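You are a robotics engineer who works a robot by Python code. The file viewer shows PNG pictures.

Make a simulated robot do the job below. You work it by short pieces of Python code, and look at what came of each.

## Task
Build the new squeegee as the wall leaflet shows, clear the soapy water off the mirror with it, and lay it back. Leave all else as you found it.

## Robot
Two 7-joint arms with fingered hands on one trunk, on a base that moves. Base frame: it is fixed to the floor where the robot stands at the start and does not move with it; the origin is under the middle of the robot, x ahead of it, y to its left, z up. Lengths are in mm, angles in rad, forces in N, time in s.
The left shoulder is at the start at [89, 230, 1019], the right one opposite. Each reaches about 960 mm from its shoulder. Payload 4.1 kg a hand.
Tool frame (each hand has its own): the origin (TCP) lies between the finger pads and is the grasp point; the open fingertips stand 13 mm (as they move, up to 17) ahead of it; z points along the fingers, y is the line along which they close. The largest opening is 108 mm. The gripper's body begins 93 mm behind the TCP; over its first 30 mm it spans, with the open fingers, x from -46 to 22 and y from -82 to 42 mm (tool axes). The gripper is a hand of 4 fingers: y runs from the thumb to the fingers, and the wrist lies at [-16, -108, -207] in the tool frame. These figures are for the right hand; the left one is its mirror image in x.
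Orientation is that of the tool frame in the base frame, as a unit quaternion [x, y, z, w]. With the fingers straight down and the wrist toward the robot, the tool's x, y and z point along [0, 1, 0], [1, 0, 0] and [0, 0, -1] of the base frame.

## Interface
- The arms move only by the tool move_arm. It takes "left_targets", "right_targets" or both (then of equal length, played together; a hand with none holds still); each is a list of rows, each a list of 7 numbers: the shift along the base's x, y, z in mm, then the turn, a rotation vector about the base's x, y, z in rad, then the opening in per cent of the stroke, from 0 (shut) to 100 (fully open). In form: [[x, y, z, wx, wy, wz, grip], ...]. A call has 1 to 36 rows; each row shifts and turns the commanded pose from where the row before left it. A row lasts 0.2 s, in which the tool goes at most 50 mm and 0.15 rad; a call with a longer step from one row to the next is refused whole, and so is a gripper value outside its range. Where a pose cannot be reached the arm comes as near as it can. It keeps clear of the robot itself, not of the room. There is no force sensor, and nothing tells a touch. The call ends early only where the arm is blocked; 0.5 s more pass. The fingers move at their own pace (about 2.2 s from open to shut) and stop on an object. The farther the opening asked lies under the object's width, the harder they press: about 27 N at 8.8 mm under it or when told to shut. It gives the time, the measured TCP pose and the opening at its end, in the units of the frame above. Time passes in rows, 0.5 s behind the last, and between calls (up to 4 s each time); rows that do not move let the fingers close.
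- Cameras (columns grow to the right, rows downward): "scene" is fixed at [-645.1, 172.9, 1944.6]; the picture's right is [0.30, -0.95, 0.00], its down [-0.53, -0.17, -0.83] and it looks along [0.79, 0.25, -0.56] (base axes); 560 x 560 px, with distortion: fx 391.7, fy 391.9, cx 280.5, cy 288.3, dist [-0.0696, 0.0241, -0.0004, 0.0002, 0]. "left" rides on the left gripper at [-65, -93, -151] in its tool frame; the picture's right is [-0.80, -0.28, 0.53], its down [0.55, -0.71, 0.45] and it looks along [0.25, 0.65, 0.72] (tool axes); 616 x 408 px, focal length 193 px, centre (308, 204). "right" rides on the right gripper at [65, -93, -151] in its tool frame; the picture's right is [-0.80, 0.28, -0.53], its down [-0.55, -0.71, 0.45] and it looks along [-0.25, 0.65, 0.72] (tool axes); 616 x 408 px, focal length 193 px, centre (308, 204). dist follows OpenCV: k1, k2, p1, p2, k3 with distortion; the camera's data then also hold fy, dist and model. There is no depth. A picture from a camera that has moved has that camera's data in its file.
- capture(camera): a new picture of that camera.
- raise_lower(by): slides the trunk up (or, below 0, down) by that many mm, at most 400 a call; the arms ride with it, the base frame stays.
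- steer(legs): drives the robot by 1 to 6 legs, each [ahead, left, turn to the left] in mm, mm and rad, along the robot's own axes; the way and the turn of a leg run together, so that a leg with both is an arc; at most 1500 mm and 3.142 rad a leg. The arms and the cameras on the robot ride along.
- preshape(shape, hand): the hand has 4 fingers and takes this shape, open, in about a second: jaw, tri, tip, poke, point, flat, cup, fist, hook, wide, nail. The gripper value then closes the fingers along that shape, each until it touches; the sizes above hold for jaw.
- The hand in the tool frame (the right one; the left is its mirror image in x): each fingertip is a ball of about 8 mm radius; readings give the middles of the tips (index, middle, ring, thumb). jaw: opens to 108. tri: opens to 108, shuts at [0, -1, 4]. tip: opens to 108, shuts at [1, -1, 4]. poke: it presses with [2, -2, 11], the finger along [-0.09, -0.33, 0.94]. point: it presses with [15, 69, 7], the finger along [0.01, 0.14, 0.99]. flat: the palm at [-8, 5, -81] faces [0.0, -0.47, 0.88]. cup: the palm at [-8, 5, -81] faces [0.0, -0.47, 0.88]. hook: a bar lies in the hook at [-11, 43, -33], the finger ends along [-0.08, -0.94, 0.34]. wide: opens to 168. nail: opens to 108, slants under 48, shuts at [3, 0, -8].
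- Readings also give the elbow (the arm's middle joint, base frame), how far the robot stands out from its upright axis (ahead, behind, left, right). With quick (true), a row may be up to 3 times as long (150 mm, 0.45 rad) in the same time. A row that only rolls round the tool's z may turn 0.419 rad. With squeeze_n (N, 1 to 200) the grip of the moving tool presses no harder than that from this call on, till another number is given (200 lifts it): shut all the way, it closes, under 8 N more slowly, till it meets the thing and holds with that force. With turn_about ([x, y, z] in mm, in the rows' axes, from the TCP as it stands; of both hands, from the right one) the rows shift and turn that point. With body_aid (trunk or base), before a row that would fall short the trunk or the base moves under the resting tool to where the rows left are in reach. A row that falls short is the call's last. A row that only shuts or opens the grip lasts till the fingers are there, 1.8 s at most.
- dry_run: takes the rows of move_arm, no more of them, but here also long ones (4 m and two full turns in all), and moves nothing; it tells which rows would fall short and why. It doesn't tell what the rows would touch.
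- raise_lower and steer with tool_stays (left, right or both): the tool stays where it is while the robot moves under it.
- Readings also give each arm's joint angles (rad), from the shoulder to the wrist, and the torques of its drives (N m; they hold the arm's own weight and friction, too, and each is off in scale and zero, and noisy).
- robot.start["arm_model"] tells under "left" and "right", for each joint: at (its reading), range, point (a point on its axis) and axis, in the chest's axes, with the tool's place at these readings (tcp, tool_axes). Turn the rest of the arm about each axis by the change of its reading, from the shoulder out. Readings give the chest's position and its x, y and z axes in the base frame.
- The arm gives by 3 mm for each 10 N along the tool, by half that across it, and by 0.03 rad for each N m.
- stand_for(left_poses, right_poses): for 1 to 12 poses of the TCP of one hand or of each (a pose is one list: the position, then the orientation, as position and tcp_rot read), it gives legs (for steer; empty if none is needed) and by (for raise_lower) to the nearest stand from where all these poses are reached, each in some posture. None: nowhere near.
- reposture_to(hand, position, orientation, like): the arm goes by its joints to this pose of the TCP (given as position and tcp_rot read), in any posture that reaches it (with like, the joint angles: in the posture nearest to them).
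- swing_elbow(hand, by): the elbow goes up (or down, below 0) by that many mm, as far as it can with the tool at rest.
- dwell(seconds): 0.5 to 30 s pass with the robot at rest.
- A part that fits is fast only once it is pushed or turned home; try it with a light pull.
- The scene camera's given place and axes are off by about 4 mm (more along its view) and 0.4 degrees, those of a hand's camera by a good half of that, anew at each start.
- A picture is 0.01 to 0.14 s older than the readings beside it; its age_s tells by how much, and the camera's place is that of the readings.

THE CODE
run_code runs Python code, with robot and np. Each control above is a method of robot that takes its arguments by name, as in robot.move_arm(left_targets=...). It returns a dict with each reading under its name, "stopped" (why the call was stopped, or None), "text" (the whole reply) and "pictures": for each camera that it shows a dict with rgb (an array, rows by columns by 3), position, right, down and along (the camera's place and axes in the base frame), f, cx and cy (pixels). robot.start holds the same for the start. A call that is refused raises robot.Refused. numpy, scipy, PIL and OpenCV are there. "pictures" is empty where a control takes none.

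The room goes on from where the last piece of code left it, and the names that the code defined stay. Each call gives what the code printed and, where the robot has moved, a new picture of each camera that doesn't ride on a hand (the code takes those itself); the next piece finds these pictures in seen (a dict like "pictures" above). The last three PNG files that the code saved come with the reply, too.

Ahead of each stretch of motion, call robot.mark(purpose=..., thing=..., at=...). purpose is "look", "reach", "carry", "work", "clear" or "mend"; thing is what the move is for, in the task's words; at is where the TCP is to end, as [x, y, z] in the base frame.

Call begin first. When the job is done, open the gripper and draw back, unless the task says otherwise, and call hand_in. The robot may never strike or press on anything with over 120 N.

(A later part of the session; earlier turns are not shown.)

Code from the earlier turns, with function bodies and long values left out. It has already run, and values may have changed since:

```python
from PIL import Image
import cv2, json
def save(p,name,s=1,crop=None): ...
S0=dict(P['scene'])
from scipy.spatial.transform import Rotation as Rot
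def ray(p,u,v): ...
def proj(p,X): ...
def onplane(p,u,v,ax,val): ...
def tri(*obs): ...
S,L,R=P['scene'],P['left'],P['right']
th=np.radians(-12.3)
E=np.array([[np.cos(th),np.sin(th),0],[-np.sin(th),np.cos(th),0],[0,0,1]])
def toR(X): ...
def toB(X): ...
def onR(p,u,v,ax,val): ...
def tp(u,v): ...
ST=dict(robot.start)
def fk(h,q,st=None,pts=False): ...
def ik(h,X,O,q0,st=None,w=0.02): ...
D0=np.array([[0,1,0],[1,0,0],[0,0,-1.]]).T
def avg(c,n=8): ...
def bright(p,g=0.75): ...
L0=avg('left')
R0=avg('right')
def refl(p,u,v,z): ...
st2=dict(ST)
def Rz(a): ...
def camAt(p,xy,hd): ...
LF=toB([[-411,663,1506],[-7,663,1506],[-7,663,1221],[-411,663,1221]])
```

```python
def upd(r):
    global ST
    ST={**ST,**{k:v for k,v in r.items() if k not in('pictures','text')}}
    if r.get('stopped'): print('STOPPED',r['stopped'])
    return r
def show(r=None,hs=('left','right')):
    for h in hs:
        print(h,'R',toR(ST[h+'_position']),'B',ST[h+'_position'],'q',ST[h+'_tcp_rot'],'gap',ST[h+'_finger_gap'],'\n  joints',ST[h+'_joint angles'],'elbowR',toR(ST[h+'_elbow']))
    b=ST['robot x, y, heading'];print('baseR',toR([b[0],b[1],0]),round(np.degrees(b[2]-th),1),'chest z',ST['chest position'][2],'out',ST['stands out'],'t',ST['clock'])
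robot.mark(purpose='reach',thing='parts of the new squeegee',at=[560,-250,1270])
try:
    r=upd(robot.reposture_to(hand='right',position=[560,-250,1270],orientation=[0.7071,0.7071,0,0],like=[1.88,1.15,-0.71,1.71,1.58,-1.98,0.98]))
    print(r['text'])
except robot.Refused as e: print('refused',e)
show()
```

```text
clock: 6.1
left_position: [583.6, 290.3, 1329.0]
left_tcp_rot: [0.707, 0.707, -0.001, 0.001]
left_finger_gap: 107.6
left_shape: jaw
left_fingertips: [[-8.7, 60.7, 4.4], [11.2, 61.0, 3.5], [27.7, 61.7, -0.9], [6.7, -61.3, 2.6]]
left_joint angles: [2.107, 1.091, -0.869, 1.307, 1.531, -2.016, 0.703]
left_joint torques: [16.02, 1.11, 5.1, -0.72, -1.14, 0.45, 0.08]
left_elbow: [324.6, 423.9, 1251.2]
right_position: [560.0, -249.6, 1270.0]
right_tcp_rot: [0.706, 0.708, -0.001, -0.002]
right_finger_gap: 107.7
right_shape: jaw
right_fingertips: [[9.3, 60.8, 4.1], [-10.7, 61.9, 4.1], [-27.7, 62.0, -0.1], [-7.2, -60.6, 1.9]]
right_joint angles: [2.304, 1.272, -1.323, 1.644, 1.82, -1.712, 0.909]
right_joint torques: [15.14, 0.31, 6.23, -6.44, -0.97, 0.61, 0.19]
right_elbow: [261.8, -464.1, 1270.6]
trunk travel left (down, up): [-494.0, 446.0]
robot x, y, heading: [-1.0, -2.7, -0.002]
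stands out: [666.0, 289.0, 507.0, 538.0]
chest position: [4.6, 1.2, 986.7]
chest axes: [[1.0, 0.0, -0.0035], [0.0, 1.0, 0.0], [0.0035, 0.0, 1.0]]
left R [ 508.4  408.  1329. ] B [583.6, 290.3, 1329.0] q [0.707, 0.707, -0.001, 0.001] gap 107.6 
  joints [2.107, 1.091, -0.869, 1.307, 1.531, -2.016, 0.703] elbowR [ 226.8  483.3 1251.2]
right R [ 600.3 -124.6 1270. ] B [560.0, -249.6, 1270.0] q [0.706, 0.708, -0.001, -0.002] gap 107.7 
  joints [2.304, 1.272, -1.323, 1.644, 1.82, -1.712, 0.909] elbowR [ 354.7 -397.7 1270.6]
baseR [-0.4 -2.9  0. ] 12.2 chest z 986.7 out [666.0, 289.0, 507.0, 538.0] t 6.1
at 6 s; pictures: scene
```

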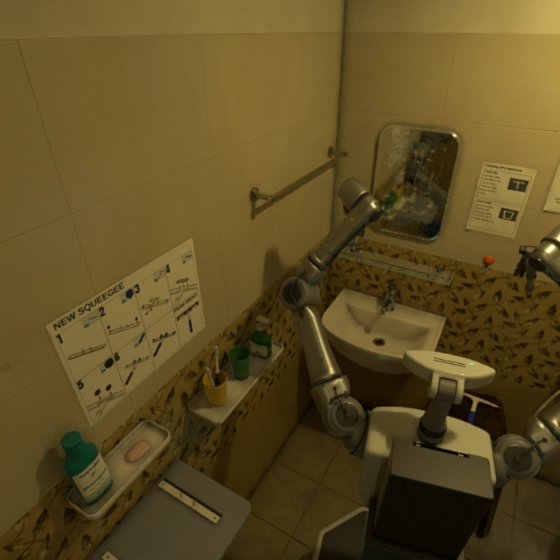

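```python
def leg_to(xy,hd,frm=None):
    b=frm or ST['robot x, y, heading'];t=toB([*xy,0])[:2]-np.array(b[:2]);a=np.radians(hd)+th-b[2]
    a=(a+np.pi)%(2*np.pi)-np.pi
    d=Rz(-b[2])[:2,:2]@t
    if abs(a)>1e-4:
        V=np.array([[np.sin(a),-(1-np.cos(a))],[1-np.cos(a),np.sin(a)]])/a;d=np.linalg.solve(V,d)
    return [float(d[0]),float(d[1]),float(a)]
lg=leg_to((-110,-160),68);print(lg)
robot.mark(purpose='reach',thing='parts of the new squeegee on the table',at=list(toB([-160,490,1329])))
r=upd(robot.steer(legs=[lg]));show()
L1=avg('left');R1=avg('right')
save(bright(L1),'l.png',2.5);save(bright(R1),'r.png',2)
```

```text
[-192.575658564893, -51.65371500498501, 0.9741483933608421]
left R [-157.7  494.2 1328.2] B [-48.8, 516.5, 1328.2] q [0.296, 0.955, -0.001, 0.001] gap 107.6 
  joints [2.107, 1.091, -0.869, 1.307, 1.531, -2.016, 0.703] elbowR [-381.9  303.  1252. ]
right R [ 333.   267.5 1269.8] B [382.3, 190.4, 1269.8] q [0.294, 0.956, -0.001, -0.001] gap 107.7 
  joints [2.304, 1.274, -1.323, 1.644, 1.82, -1.712, 0.909] elbowR [ 421.3  -93.  1270.1]
baseR [-109.3 -156.9    0. ] 68.2 chest z 988.1 out [666.0, 289.0, 507.0, 538.0] t 9.3
at 9 s; pictures: scene, l.png, r.png
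```

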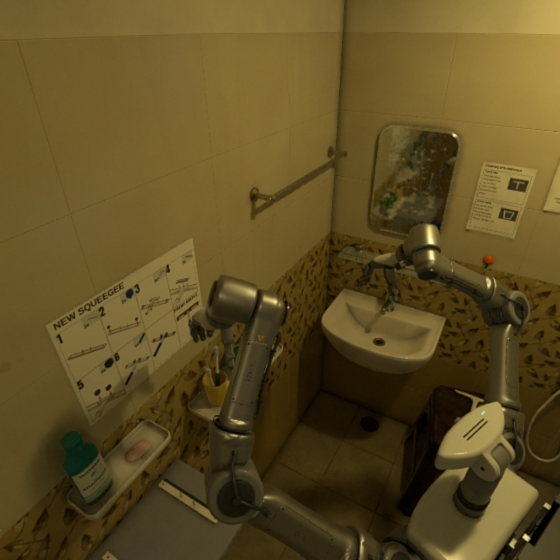

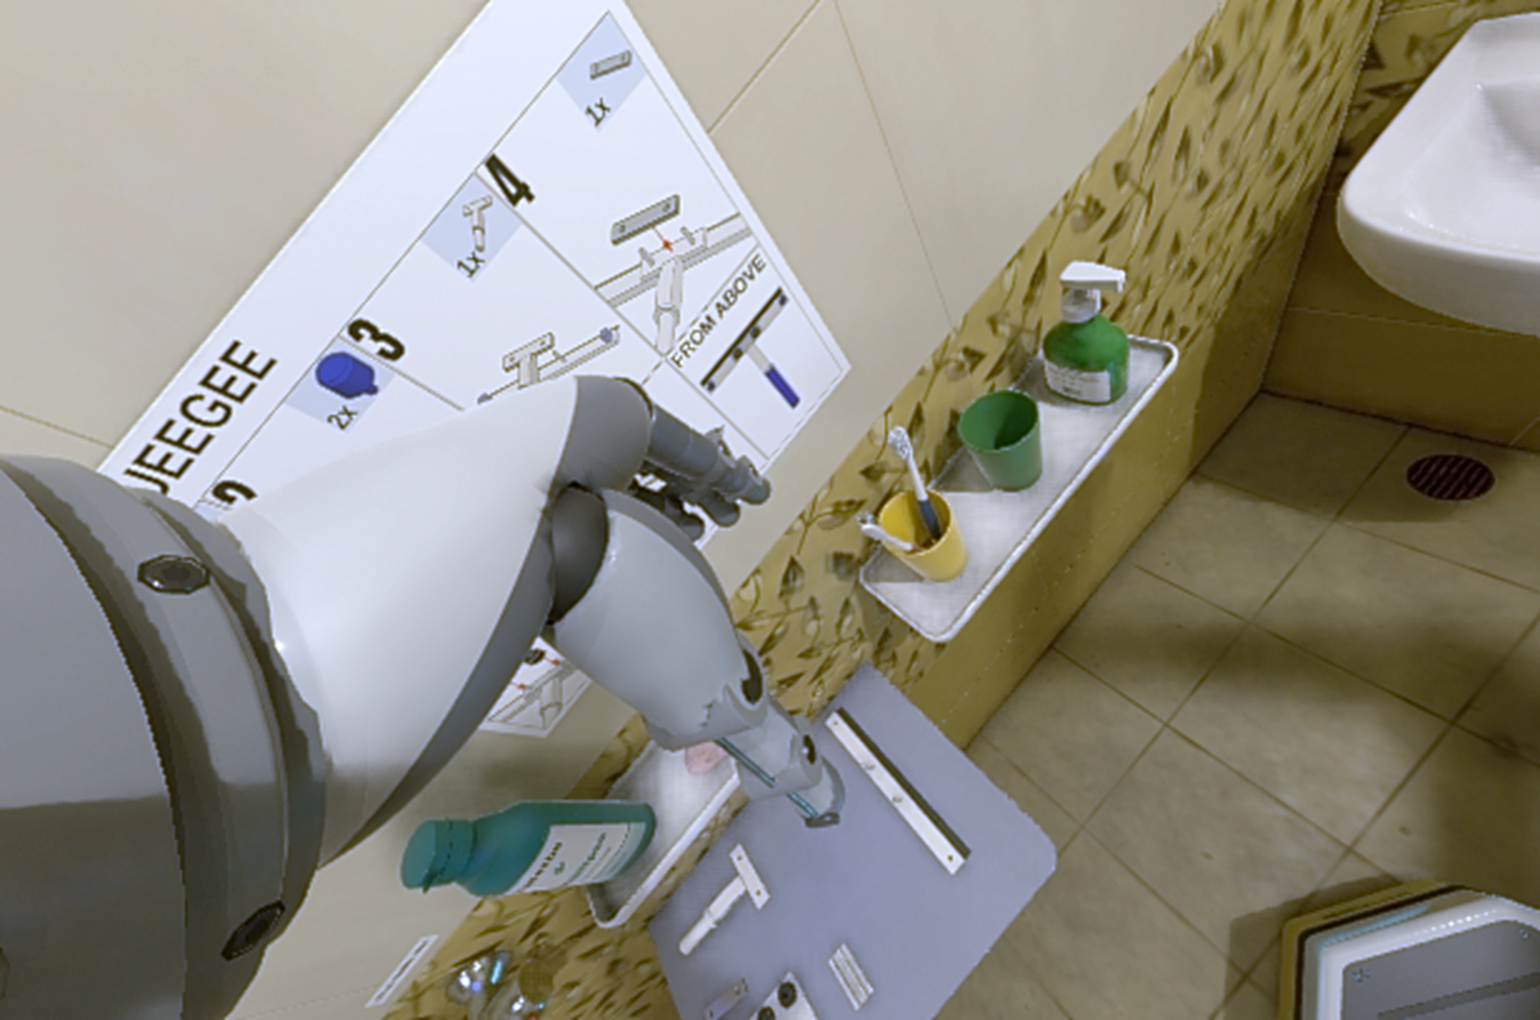

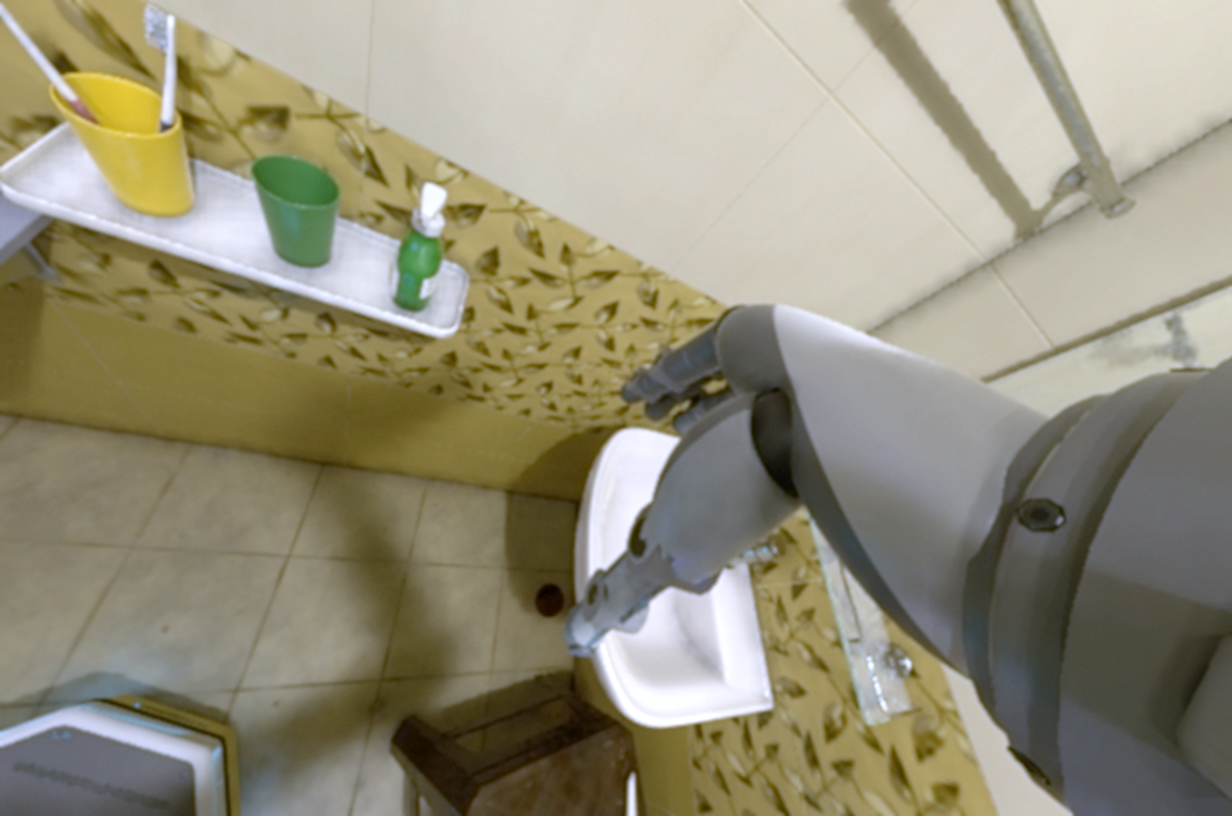

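```python
def ortho(p,o,ex,ey,w,h,res):
    # room coords: o = top-left point, ex, ey unit directions; res px per mm
    U,V=np.meshgrid((np.arange(int(w*res))+.5)/res,(np.arange(int(h*res))+.5)/res)
    X=np.array(o,float)+U[...,None]*np.array(ex,float)+V[...,None]*np.array(ey,float)
    XB=toB(X.reshape(-1,3));uv=proj(p,XB)
    uv[(XB-p['position'])@p['along']<5]=-99
    uv=uv.reshape(*U.shape,2).astype(np.float32)
    return cv2.remap(p['rgb'],uv[...,0],uv[...,1],cv2.INTER_CUBIC)
def top(p,x0,x1,y0,y1,z,res,grid=50):
    im=np.ascontiguousarray(ortho(p,[x0,y1,z],[1,0,0],[0,-1,0],x1-x0,y1-y0,res))
    if grid:
        for x in np.arange(np.ceil(x0/grid)*grid,x1,grid):
            cv2.putText(im,str(int(x)),(int((x-x0)*res)-15,14),0,.45,(255,0,0),1)
            for y in np.arange(np.ceil(y0/grid)*grid,y1,grid):
                cv2.drawMarker(im,(int((x-x0)*res),int((y1-y)*res)),(255,0,0),0,6,1)
        for y in np.arange(np.ceil(y0/grid)*grid,y1,grid): cv2.putText(im,str(int(y)),(0,int((y1-y)*res)+4),0,.45,(255,0,0),1)
    return im
def px(u,v,s,c=(0,0)): return (c[0]+(u+.5)/s-.5,c[1]+(v+.5)/s-.5)
for a,b in [((930,588),(951,858)),((618,385),(836,722)),((288,823),(740,855))]:
    X,e=tri((S,*tp(*a)),(L1,*px(*b,2.5)));print(toR(X),e)
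for a,b in [((513,813),(852,368)),((229,1064),(545,737))]:
    X,e=tri((S,*px(*a,2.5)),(L1,*px(*b,2.5)));print('leaf',toR(X),e)
for a,b in [((232,1298),(608,928)),((548,1060),(940,642))]:
    X,e=tri((S,*px(*a,2.5)),(L1,*px(*b,2.5)));print('shelf',toR(X),e)
X,e=tri((S,*px(177,1098,2.5)),(L1,*px(420,858,2.5)));print('bottle top',toR(X),e)
Image.fromarray(top(bright(L1),-800,-150,330,700,830,2.2)).save('t.png')
Image.fromarray(ortho(bright(L1,1.2),[-420,663,1515],[1,0,0],[0,0,-1],425,305,3.4)).save('leaf.png')
PN=toB([[-405,663,1350],[-205,663,1350],[-205,663,1228],[-405,663,1228]])
for xy,hd in [((-200,-160),75),((-250,-160),75),((-250,-160),80),((-300,-160),75),((-200,-160),85),((-350,-160),70)]:
    print(xy,hd,(proj(camAt(L,xy,hd),PN)*2.5).round().tolist())
```

```text
[-296.9  463.8  814.9] [6.4 6.4]
[-294.9  660.8  815.2] [6.3 6.3]
[-519.1  648.7  809.2] [7.8 7.8]
leaf [   2.6  672.1 1214.3] [0.1 0.1]
leaf [-400.1  686.6 1199.3] [4.1 4.1]
shelf [-517.8  596.5 1069.1] [6.3 6.3]
shelf [-120.4  563.1  969.6] [6.8 6.8]
bottle top [-467.4  639.4 1262.4] [2.9 2.9]
(-200, -160) 75 [[532.0, 482.0], [755.0, 241.0], [842.0, 375.0], [666.0, 557.0]]
(-250, -160) 75 [[585.0, 424.0], [814.0, 177.0], [888.0, 327.0], [709.0, 512.0]]
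(-250, -160) 80 [[660.0, 333.0], [910.0, 82.0], [962.0, 259.0], [766.0, 441.0]]
(-300, -160) 75 [[641.0, 365.0], [875.0, 112.0], [935.0, 279.0], [752.0, 467.0]]
(-200, -160) 85 [[679.0, 300.0], [943.0, 52.0], [988.0, 239.0], [778.0, 413.0]]
(-350, -160) 70 [[620.0, 396.0], [838.0, 141.0], [905.0, 298.0], [738.0, 492.0]]
at 9 s; pictures: t.png, leaf.png
```

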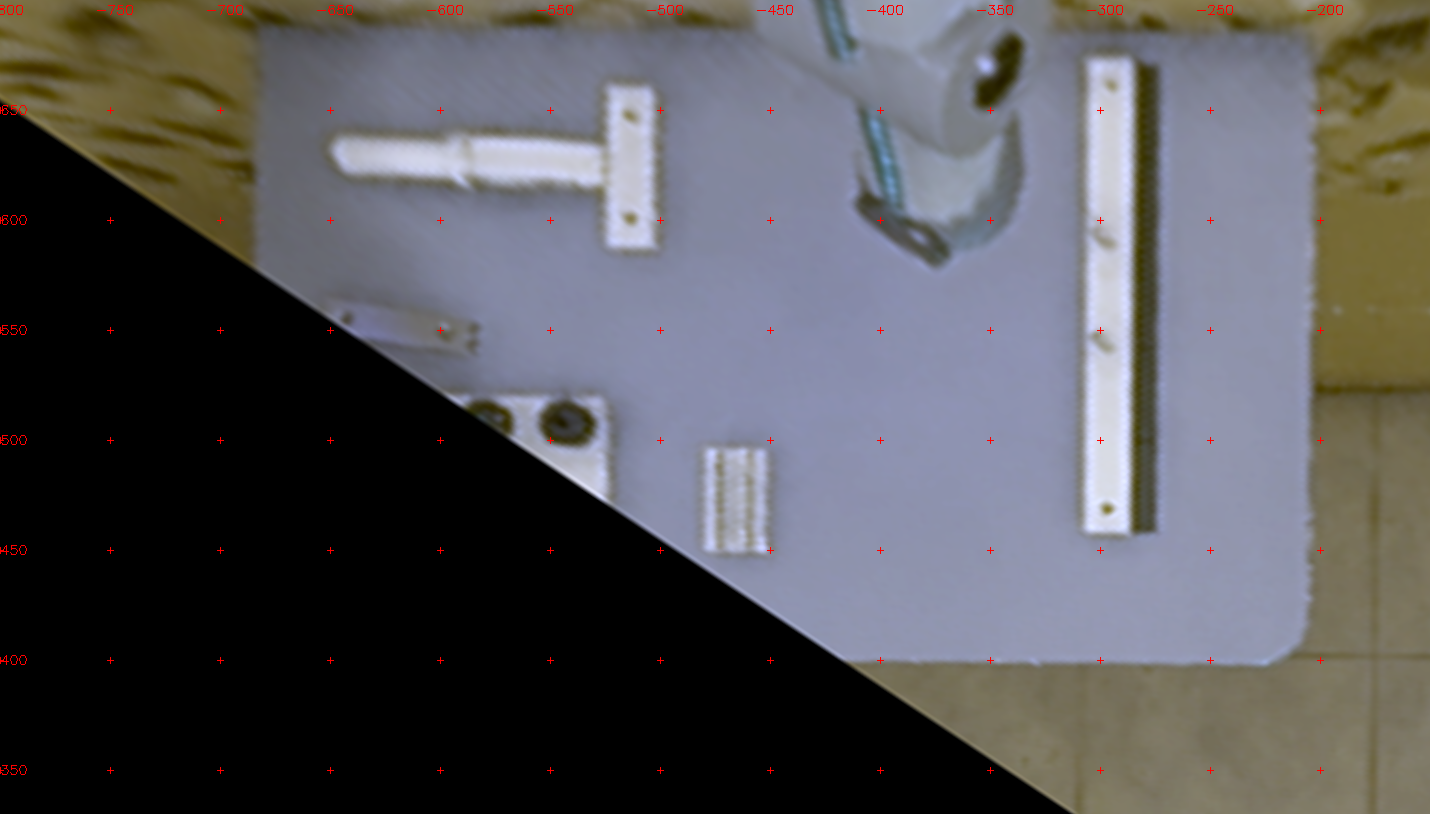

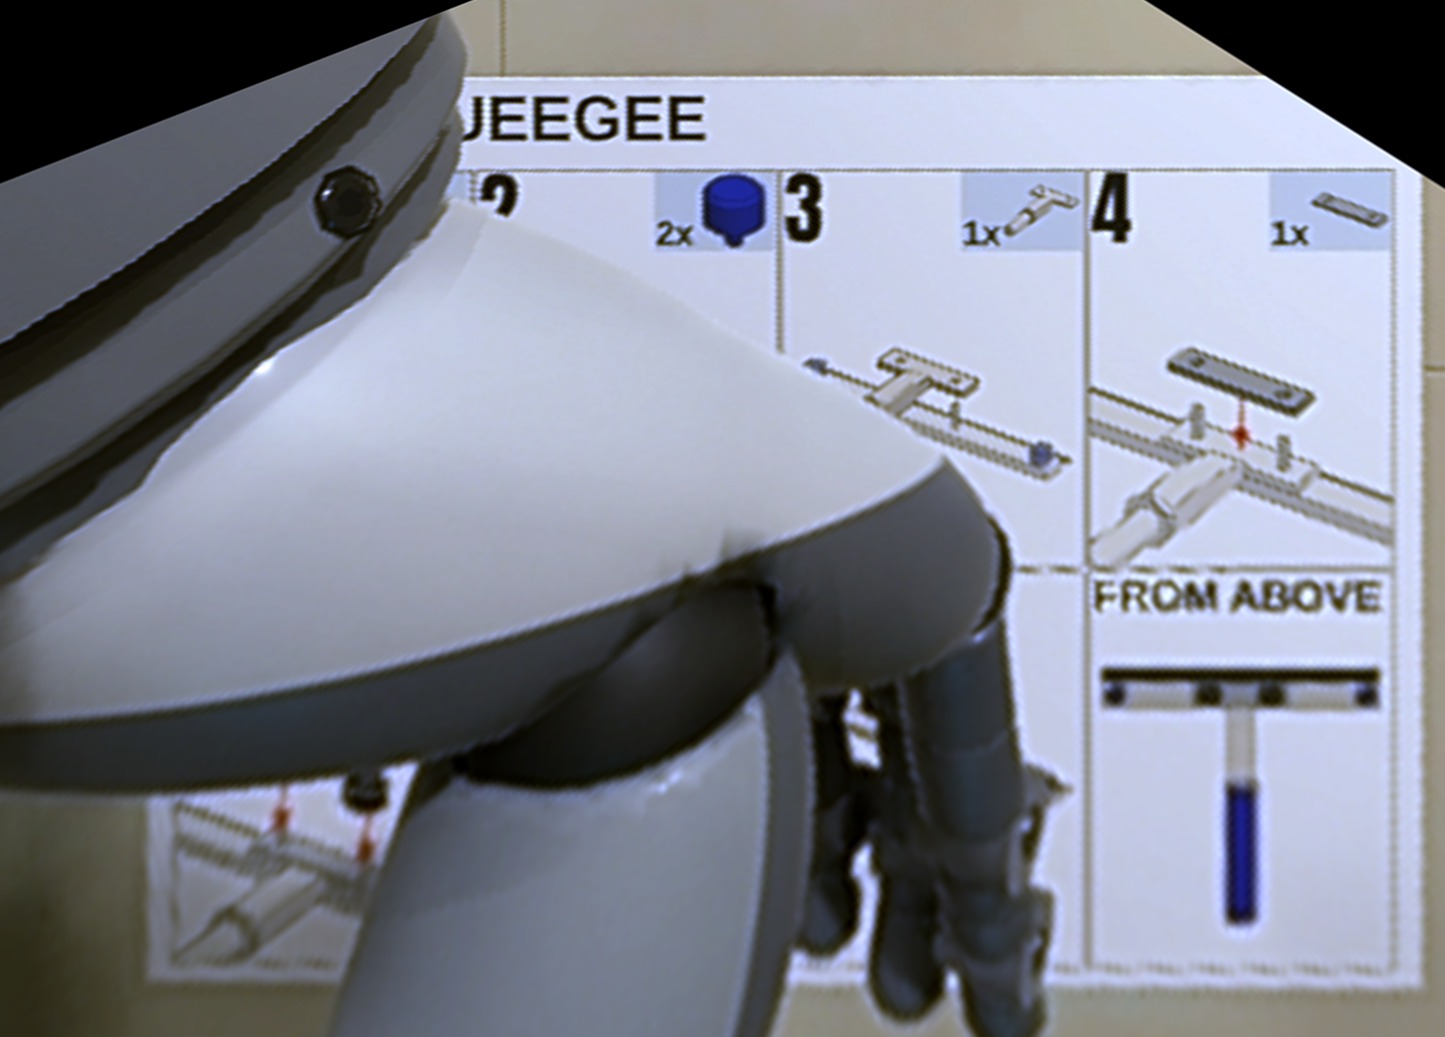

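```python
lg=leg_to((-265,-150),81);print(lg)
robot.mark(purpose='reach',thing='parts of the new squeegee on the table',at=list(toB([-460,470,1329])))
r=upd(robot.steer(legs=[lg]));show()
L2=avg('left');R2=avg('right')
save(bright(L2),'l.png',2.5)
Image.fromarray(top(bright(L2),-800,-150,330,700,815,2.2)).save('t.png')
Image.fromarray(ortho(bright(L2,1.2),[-420,682,1515],[1,0,0],[0,0,-1],425,325,3.4)).save('leaf.png')
```

```text
[-34.75923657445494, 152.27083862586468, 0.22304119612010442]
left R [-455.3  476.6 1327.6] B [-343.3, 562.6, 1327.6] q [0.186, 0.982, -0.001, 0.0] gap 107.6 
  joints [2.107, 1.091, -0.869, 1.307, 1.531, -2.014, 0.703] elbowR [-632.3  242.1 1249.4]
right R [  73.8  363.9 1269.7] B [149.6, 339.8, 1269.7] q [0.185, 0.983, -0.002, -0.002] gap 107.7 
  joints [2.304, 1.272, -1.323, 1.644, 1.819, -1.712, 0.909] elbowR [ 237.7   31.4 1270.4]
baseR [-267.1 -147.7    0. ] 80.6 chest z 988.0 out [667.0, 289.0, 507.0, 539.0] t 11.4
at 11 s; pictures: scene, l.png, t.png, leaf.png
```

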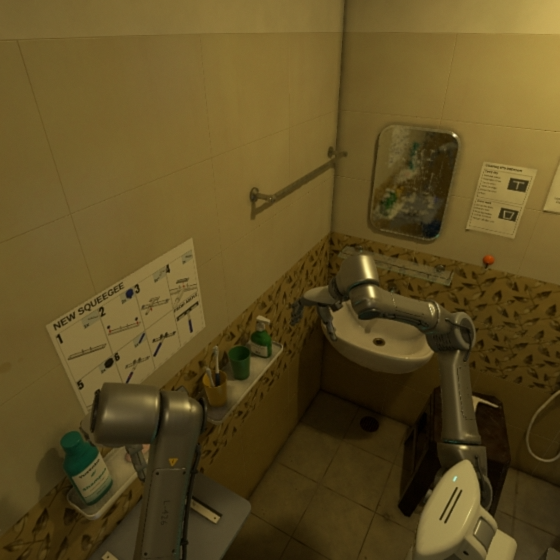

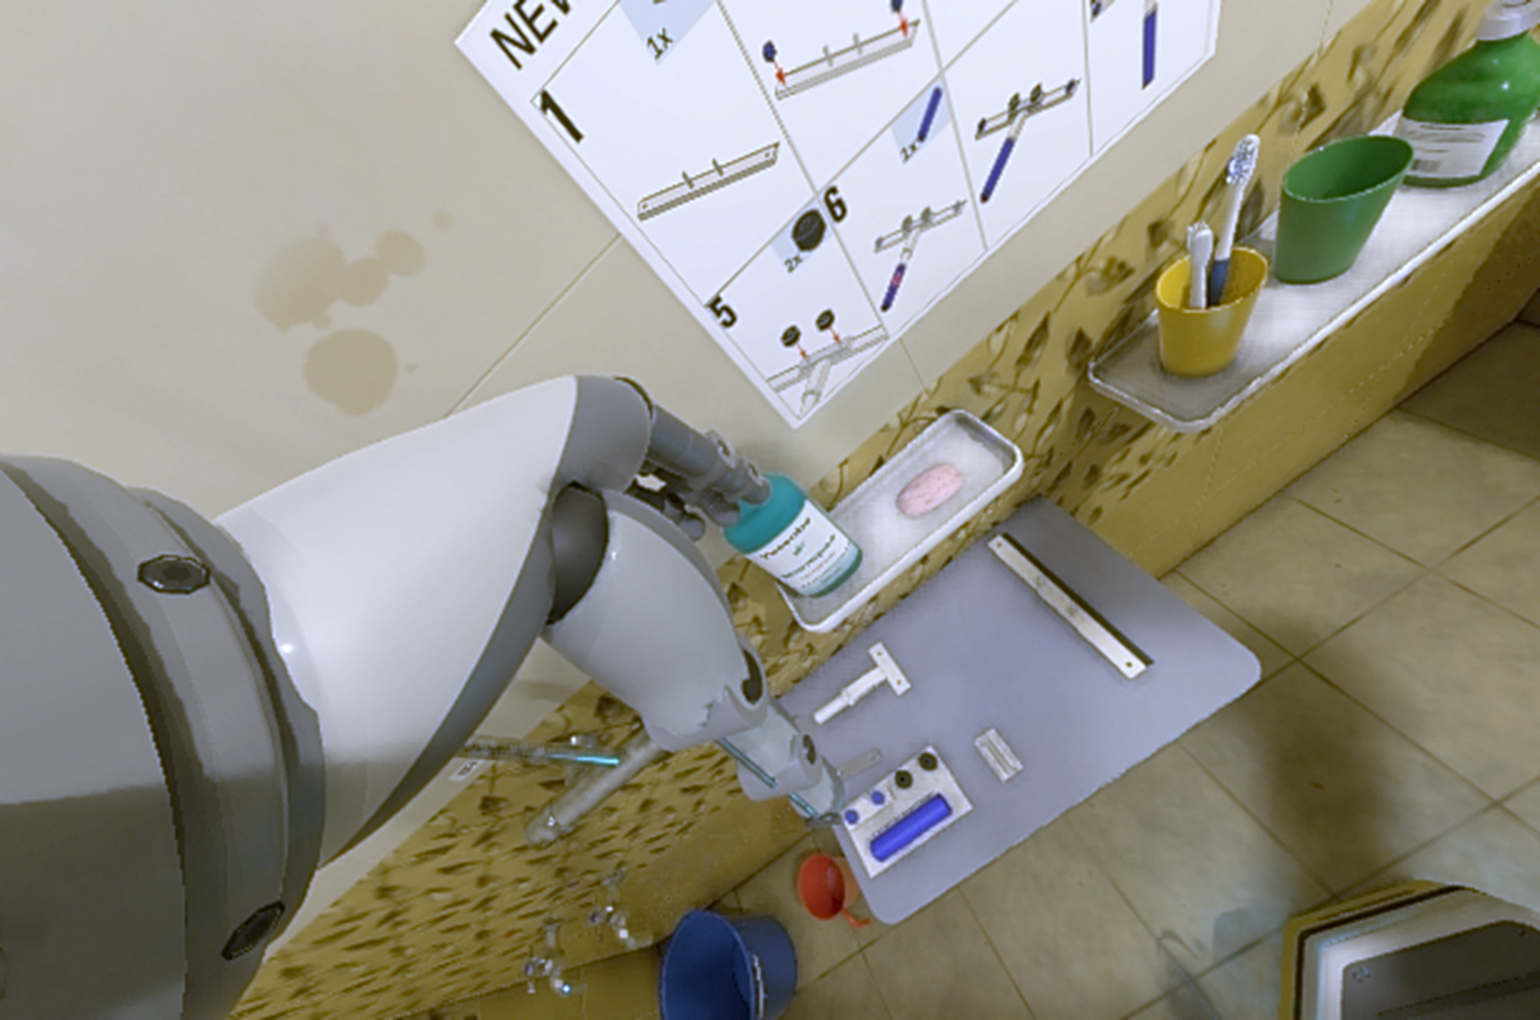

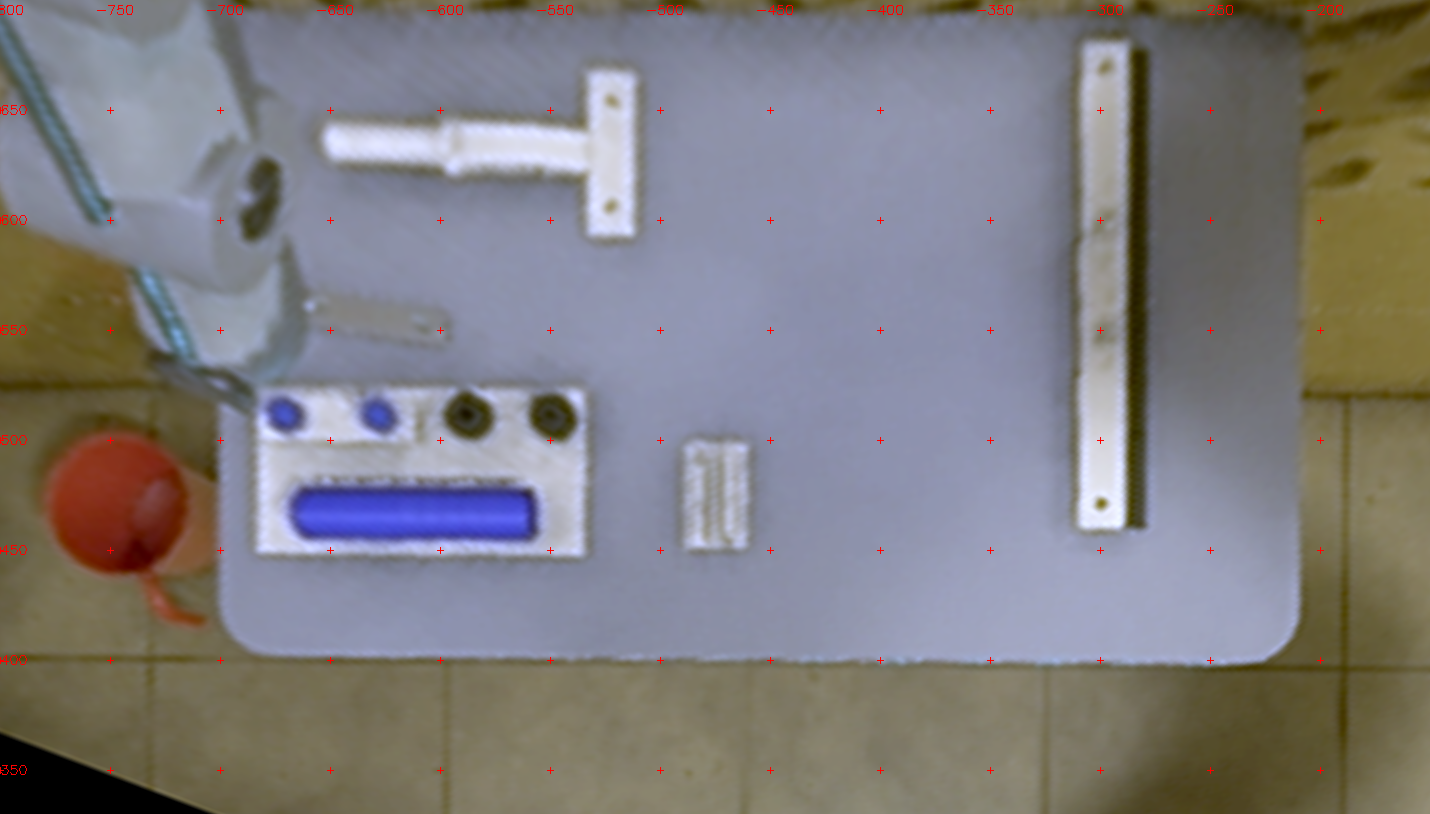

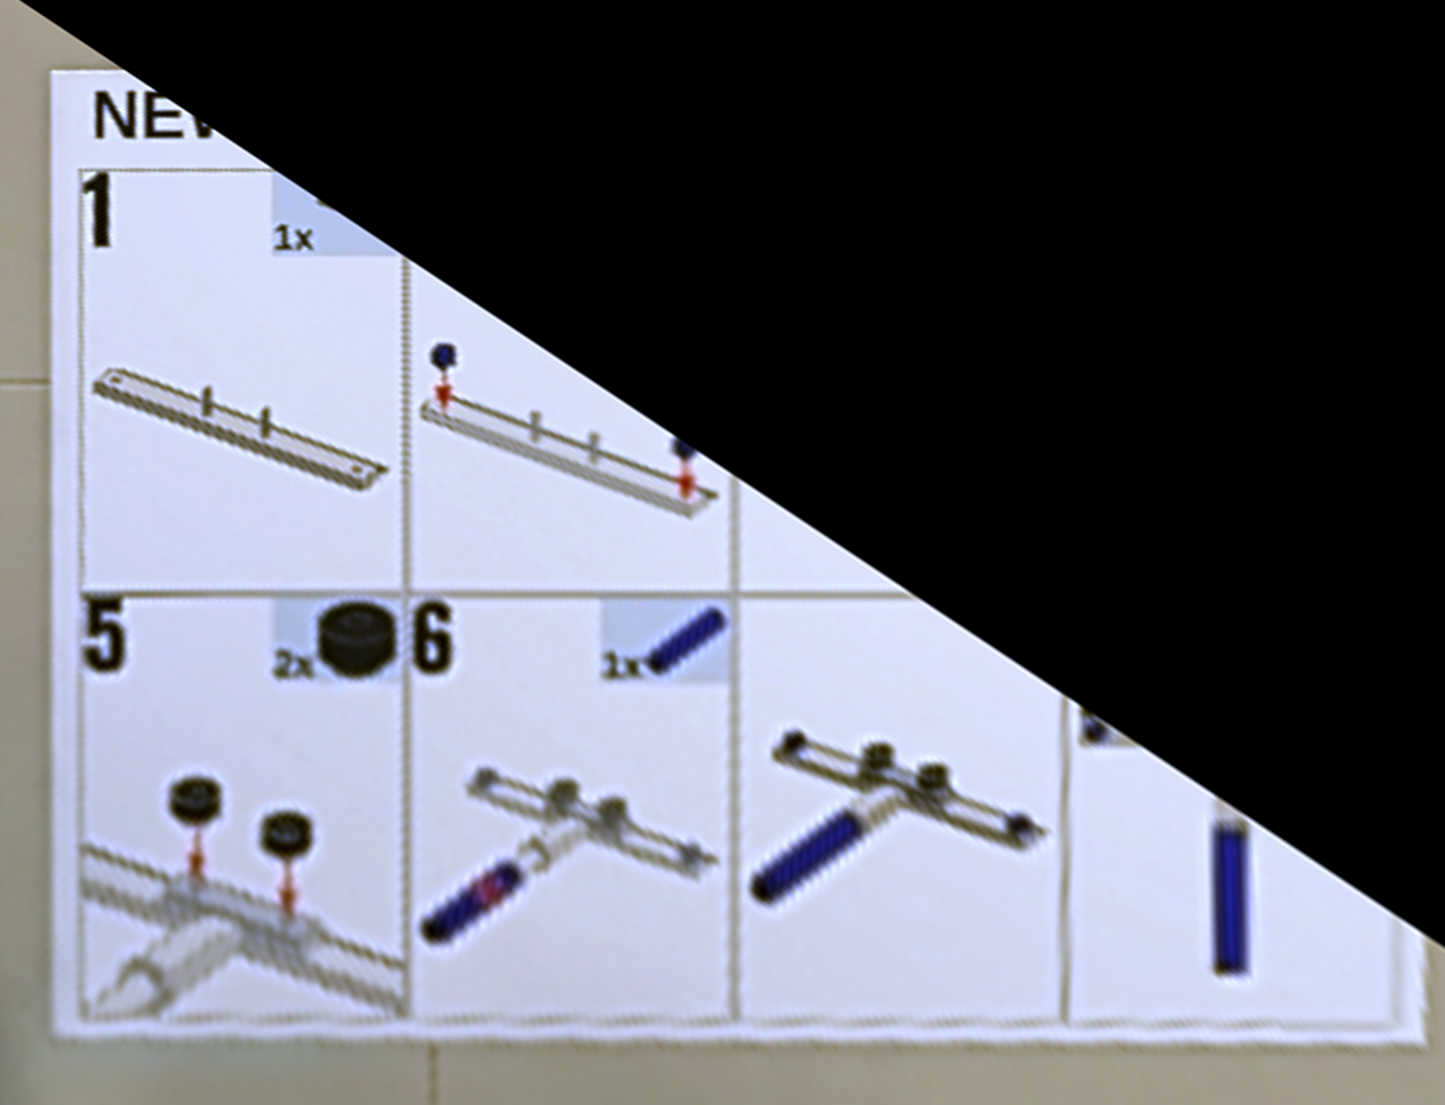

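```python
lg=leg_to((-410,-90),90);print(lg)
robot.mark(purpose='reach',thing='parts of the new squeegee on the table',at=list(toB([-700,495,1329])))
r=upd(robot.steer(legs=[lg]));show()
L3=avg('left');R3=avg('right')
r=upd(robot.raise_lower(by=320,tool_stays='both'));show()
L4=avg('left');R4=avg('right')
save(bright(L4),'l.png',2.5);save(bright(R4),'r.png',2.5)
Image.fromarray(top(bright(L4),-800,-150,330,700,815,2.2)).save('t.png')
```

```text
[45.82537571430108, 147.3433201659065, 0.1641208287995939]
left R [-700.   491.8 1328.8] B [-579.2, 629.6, 1328.8] q [0.105, 0.994, 0.0, 0.0] gap 107.6 
  joints [2.107, 1.091, -0.869, 1.307, 1.531, -2.016, 0.703] elbowR [-837.3  230.2 1248.2]
right R [-160.9  470.  1270.8] B [-57.1, 493.5, 1270.8] q [0.103, 0.995, -0.002, 0.0] gap 107.7 
  joints [2.304, 1.274, -1.323, 1.644, 1.82, -1.712, 0.909] elbowR [  55.1  172.1 1268.1]
baseR [-403.5  -92.6    0. ] 90.4 chest z 987.6 out [666.0, 289.0, 507.0, 539.0] t 13.4
left R [-699.8  492.1 1328.2] B [-578.9, 629.9, 1328.2] q [0.105, 0.994, 0.0, 0.0] gap 107.6 
  joints [1.421, 1.445, -0.864, 2.208, 1.428, -1.51, 1.119] elbowR [-968.5  178.  1416.2]
right R [-161.2  470.2 1269.7] B [-57.3, 493.7, 1269.7] q [0.103, 0.995, -0.002, 0.0] gap 107.7 
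  joints [1.84, 1.506, -1.527, 2.388, 1.325, -1.227, 1.36] elbowR [ 137.8  165.7 1478.7]
baseR [-403.4  -92.6    0. ] 90.4 chest z 1306.0 out [666.0, 289.0, 628.0, 624.0] t 18.7
at 19 s; pictures: scene, l.png, r.png, t.png
```

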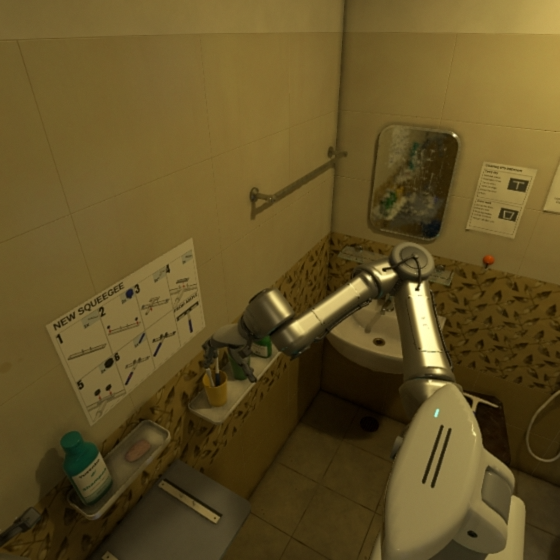

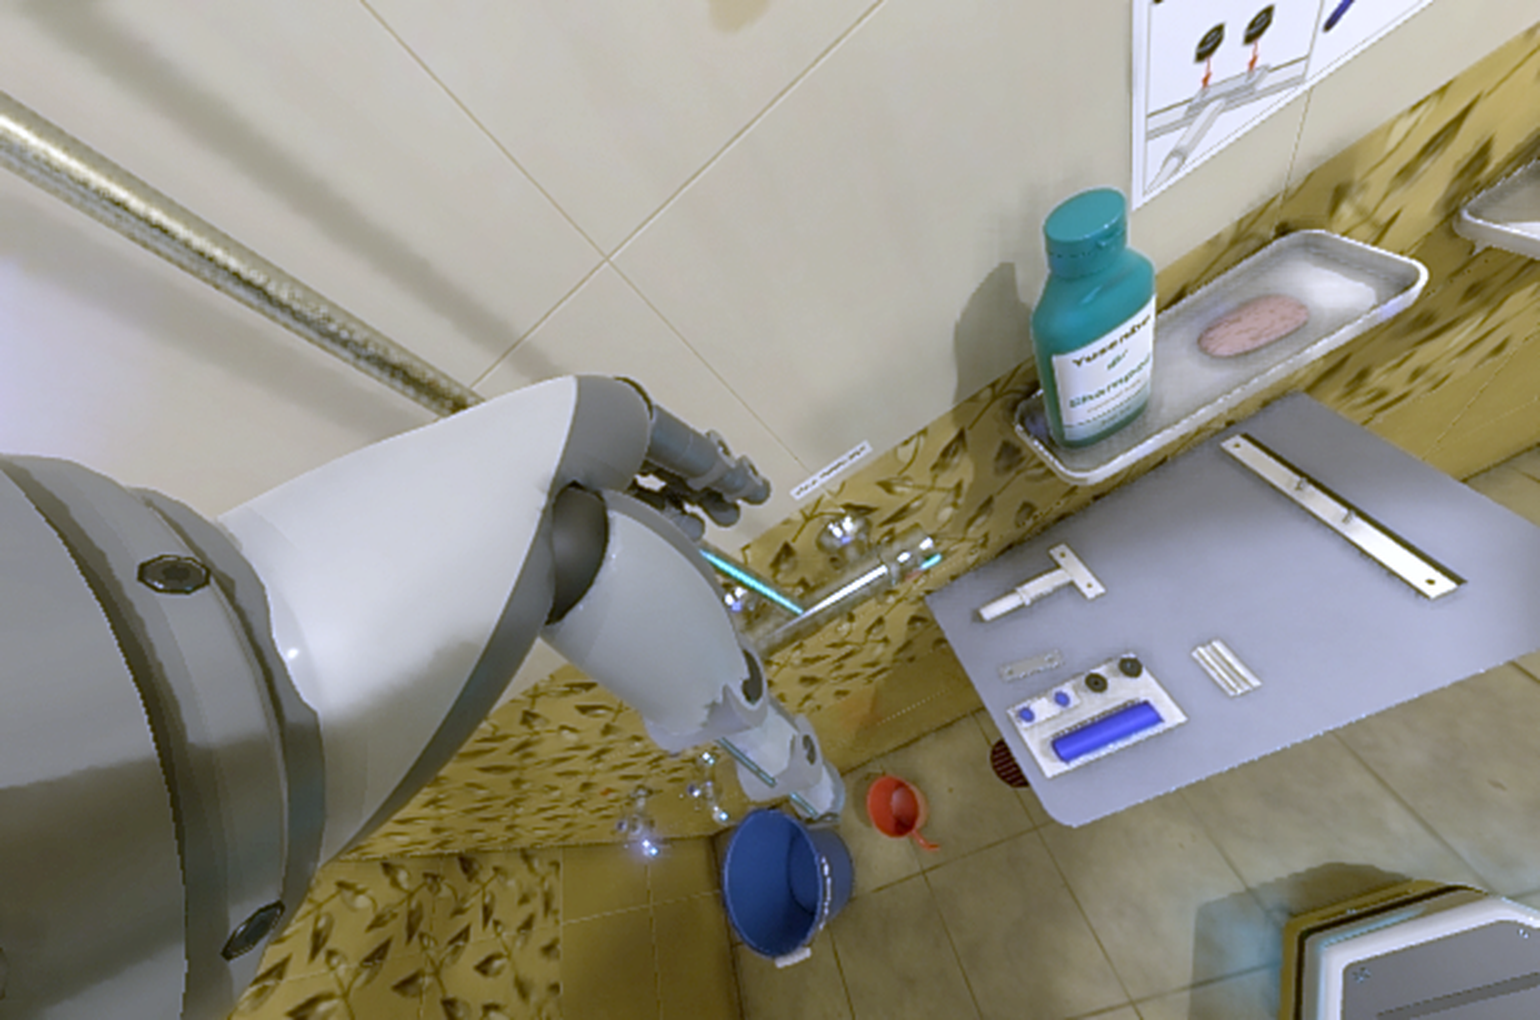

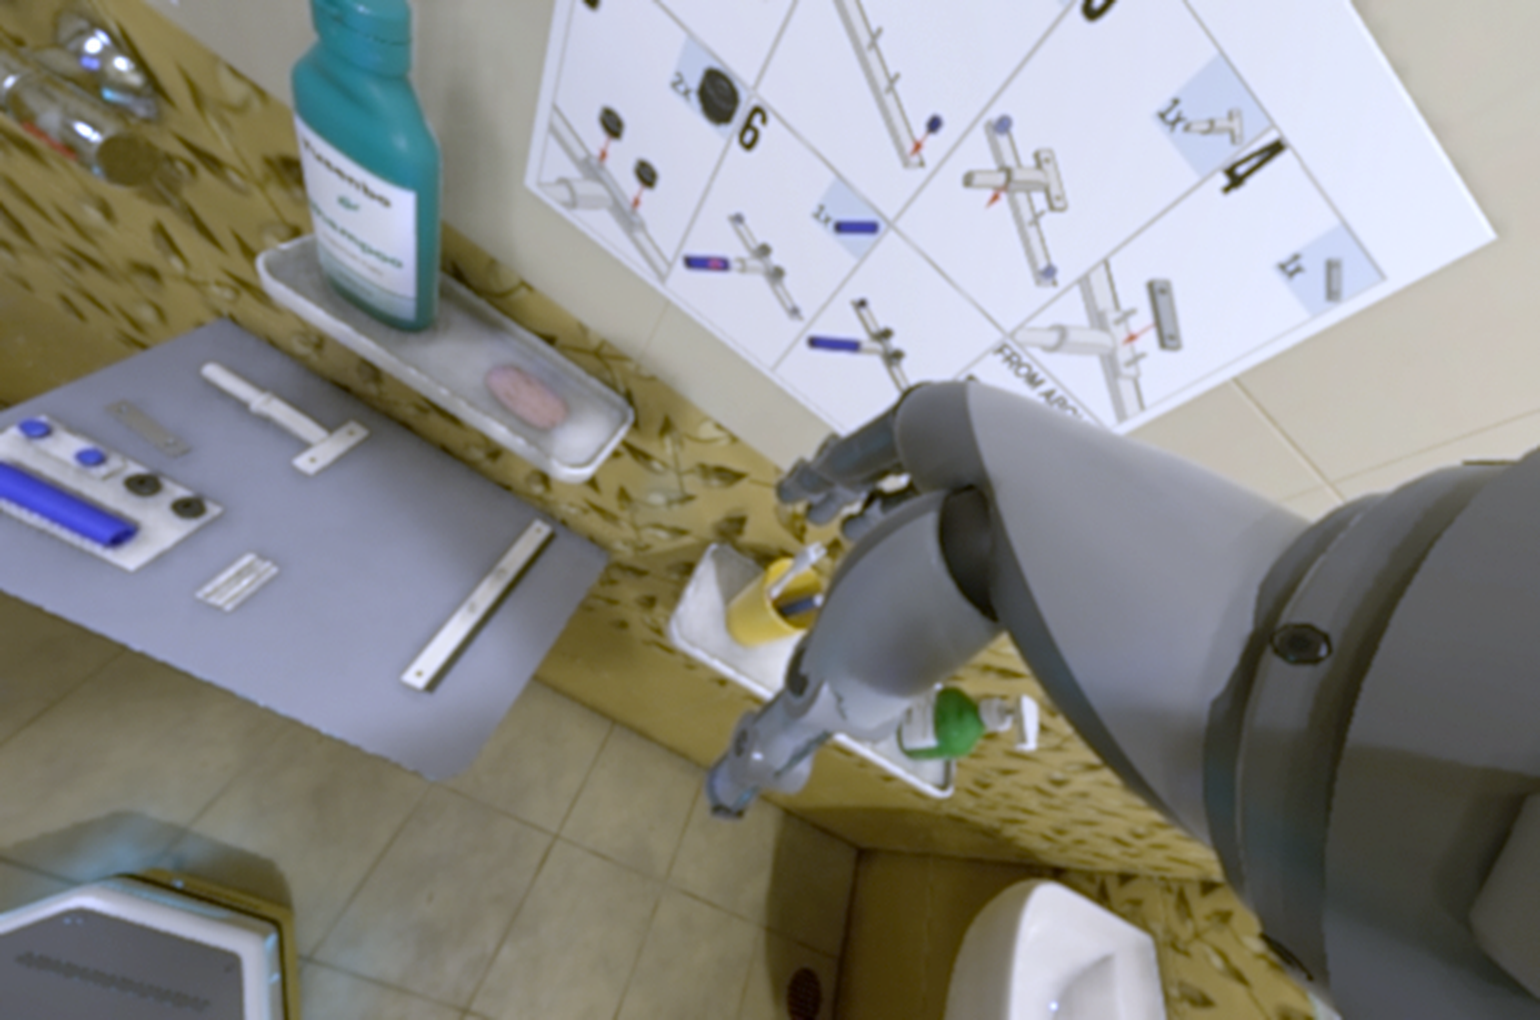

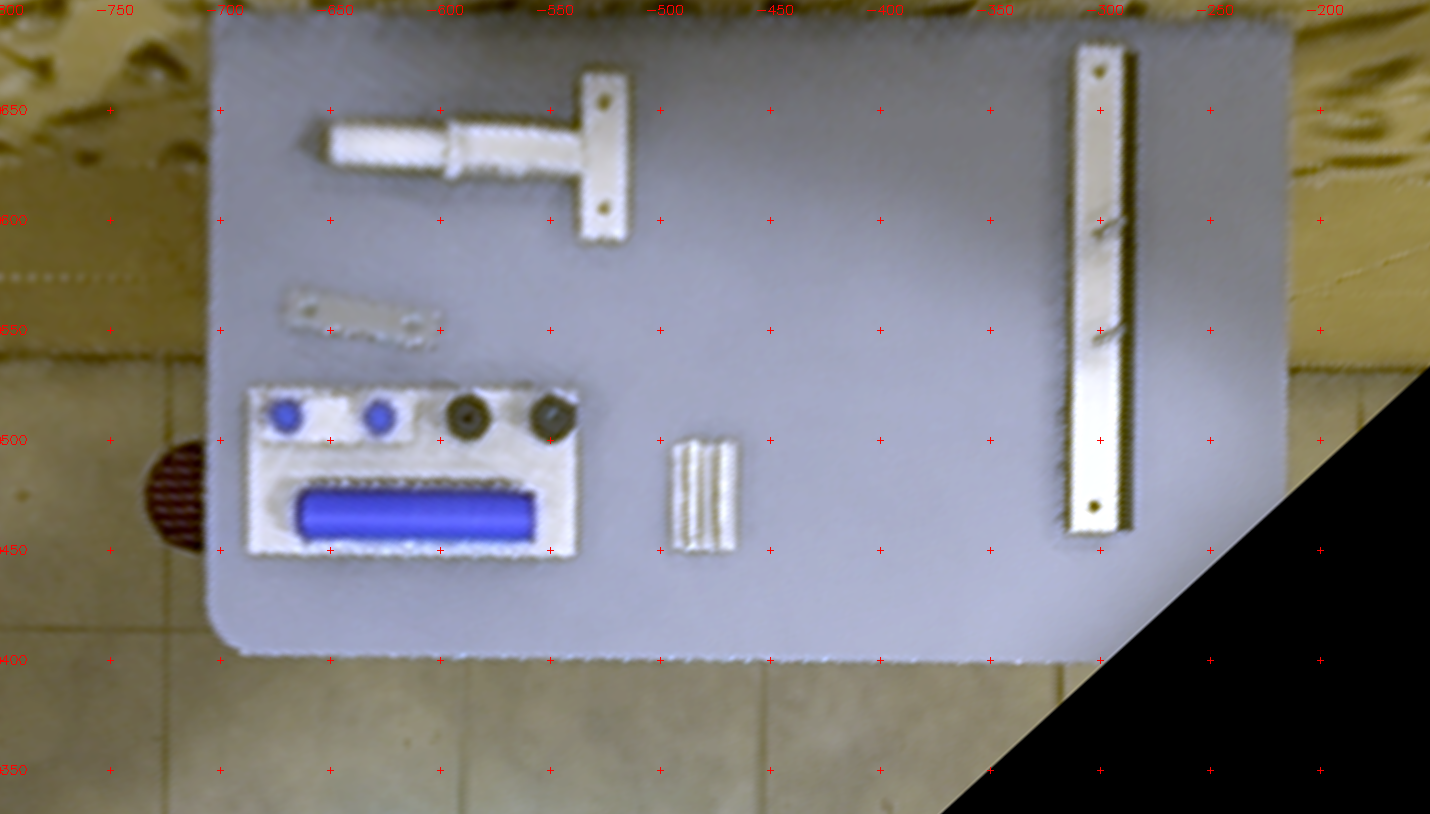

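```python
pairs=dict(chNear=((1431,581),(419,675)),chFar=((1239,445),(540,530)),nkNear=((1090,587),(310,461)),nkFar=((1061,556),(351,433)),
 plug1=((1026,714),(33,427)),plug2=((1062,697),(90,456)),knob1=((1096,682),(143,483)),knob2=((1129,665),(189,506)),
 tabBL=((926,597),(226,317)),tabBR=((1302,392),(612,552)),cardBR=((1146,650),(222,510)),cardFR=((1187,720),(131,571)),
 shelfL=((1078,484),(258,268)),shelfR=((1428,278),(578,482)),mixerEnd=((930,548),(130,160)),mixerBase=((843,533),(105,65)),
 leafBL=((1136,210),(527,186)),crad1=((1221,639),(279,570)),nkEnd=((982,613),(208,372)))
for n,(a,b) in pairs.items():
    X,e=tri((L4,*px(*a,2.5)),(R4,*px(*b,2.5)));print(n,toR(X),e)
save(bright(L4,1.1),'l.png',9,(375,205,525,320));save(bright(R4,1.1),'r.png',9,(0,135,160,250))
```

```text
chNear [-298.   471.5  807.9] [1. 1.]
chFar [-296.6  669.2  812.8] [2. 2.]
nkNear [-524.2  606.1  806.3] [0.7 0.7]
nkFar [-525.4  658.3  802.8] [1.1 1.1]
plug1 [-669.6  511.1  817.2] [0.4 0.4]
plug2 [-625.9  510.9  818.4] [0.4 0.4]
knob1 [-586.6  511.3  814.2] [0.9 0.9]
knob2 [-548.4  512.1  814.7] [0.5 0.5]
tabBL [-701.   700.9  802.7] [1.5 1.5]
tabBR [-207.9  692.1  811.2] [5.5 5.5]
cardBR [-525.9  518.5  821.5] [2.2 2.2]
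cardFR [-537.2  448.7  800.3] [1. 1.]
shelfL [-520.9  606.  1064.9] [2.6 2.6]
shelfR [-267.9  602.2 1066.8] [1.1 1.1]
mixerEnd [-650.9  642.9 1034.5] [3.8 3.8]
mixerBase [-720.4  701.8 1044.4] [1.1 1.1]
leafBL [-401.3  697.5 1193.3] [0.5 0.5]
crad1 [-460.1  500.   804. ] [0.9 0.9]
nkEnd [-648.2  634.3  815.2] [2.2 2.2]
at 19 s; pictures: l.png, r.png
```

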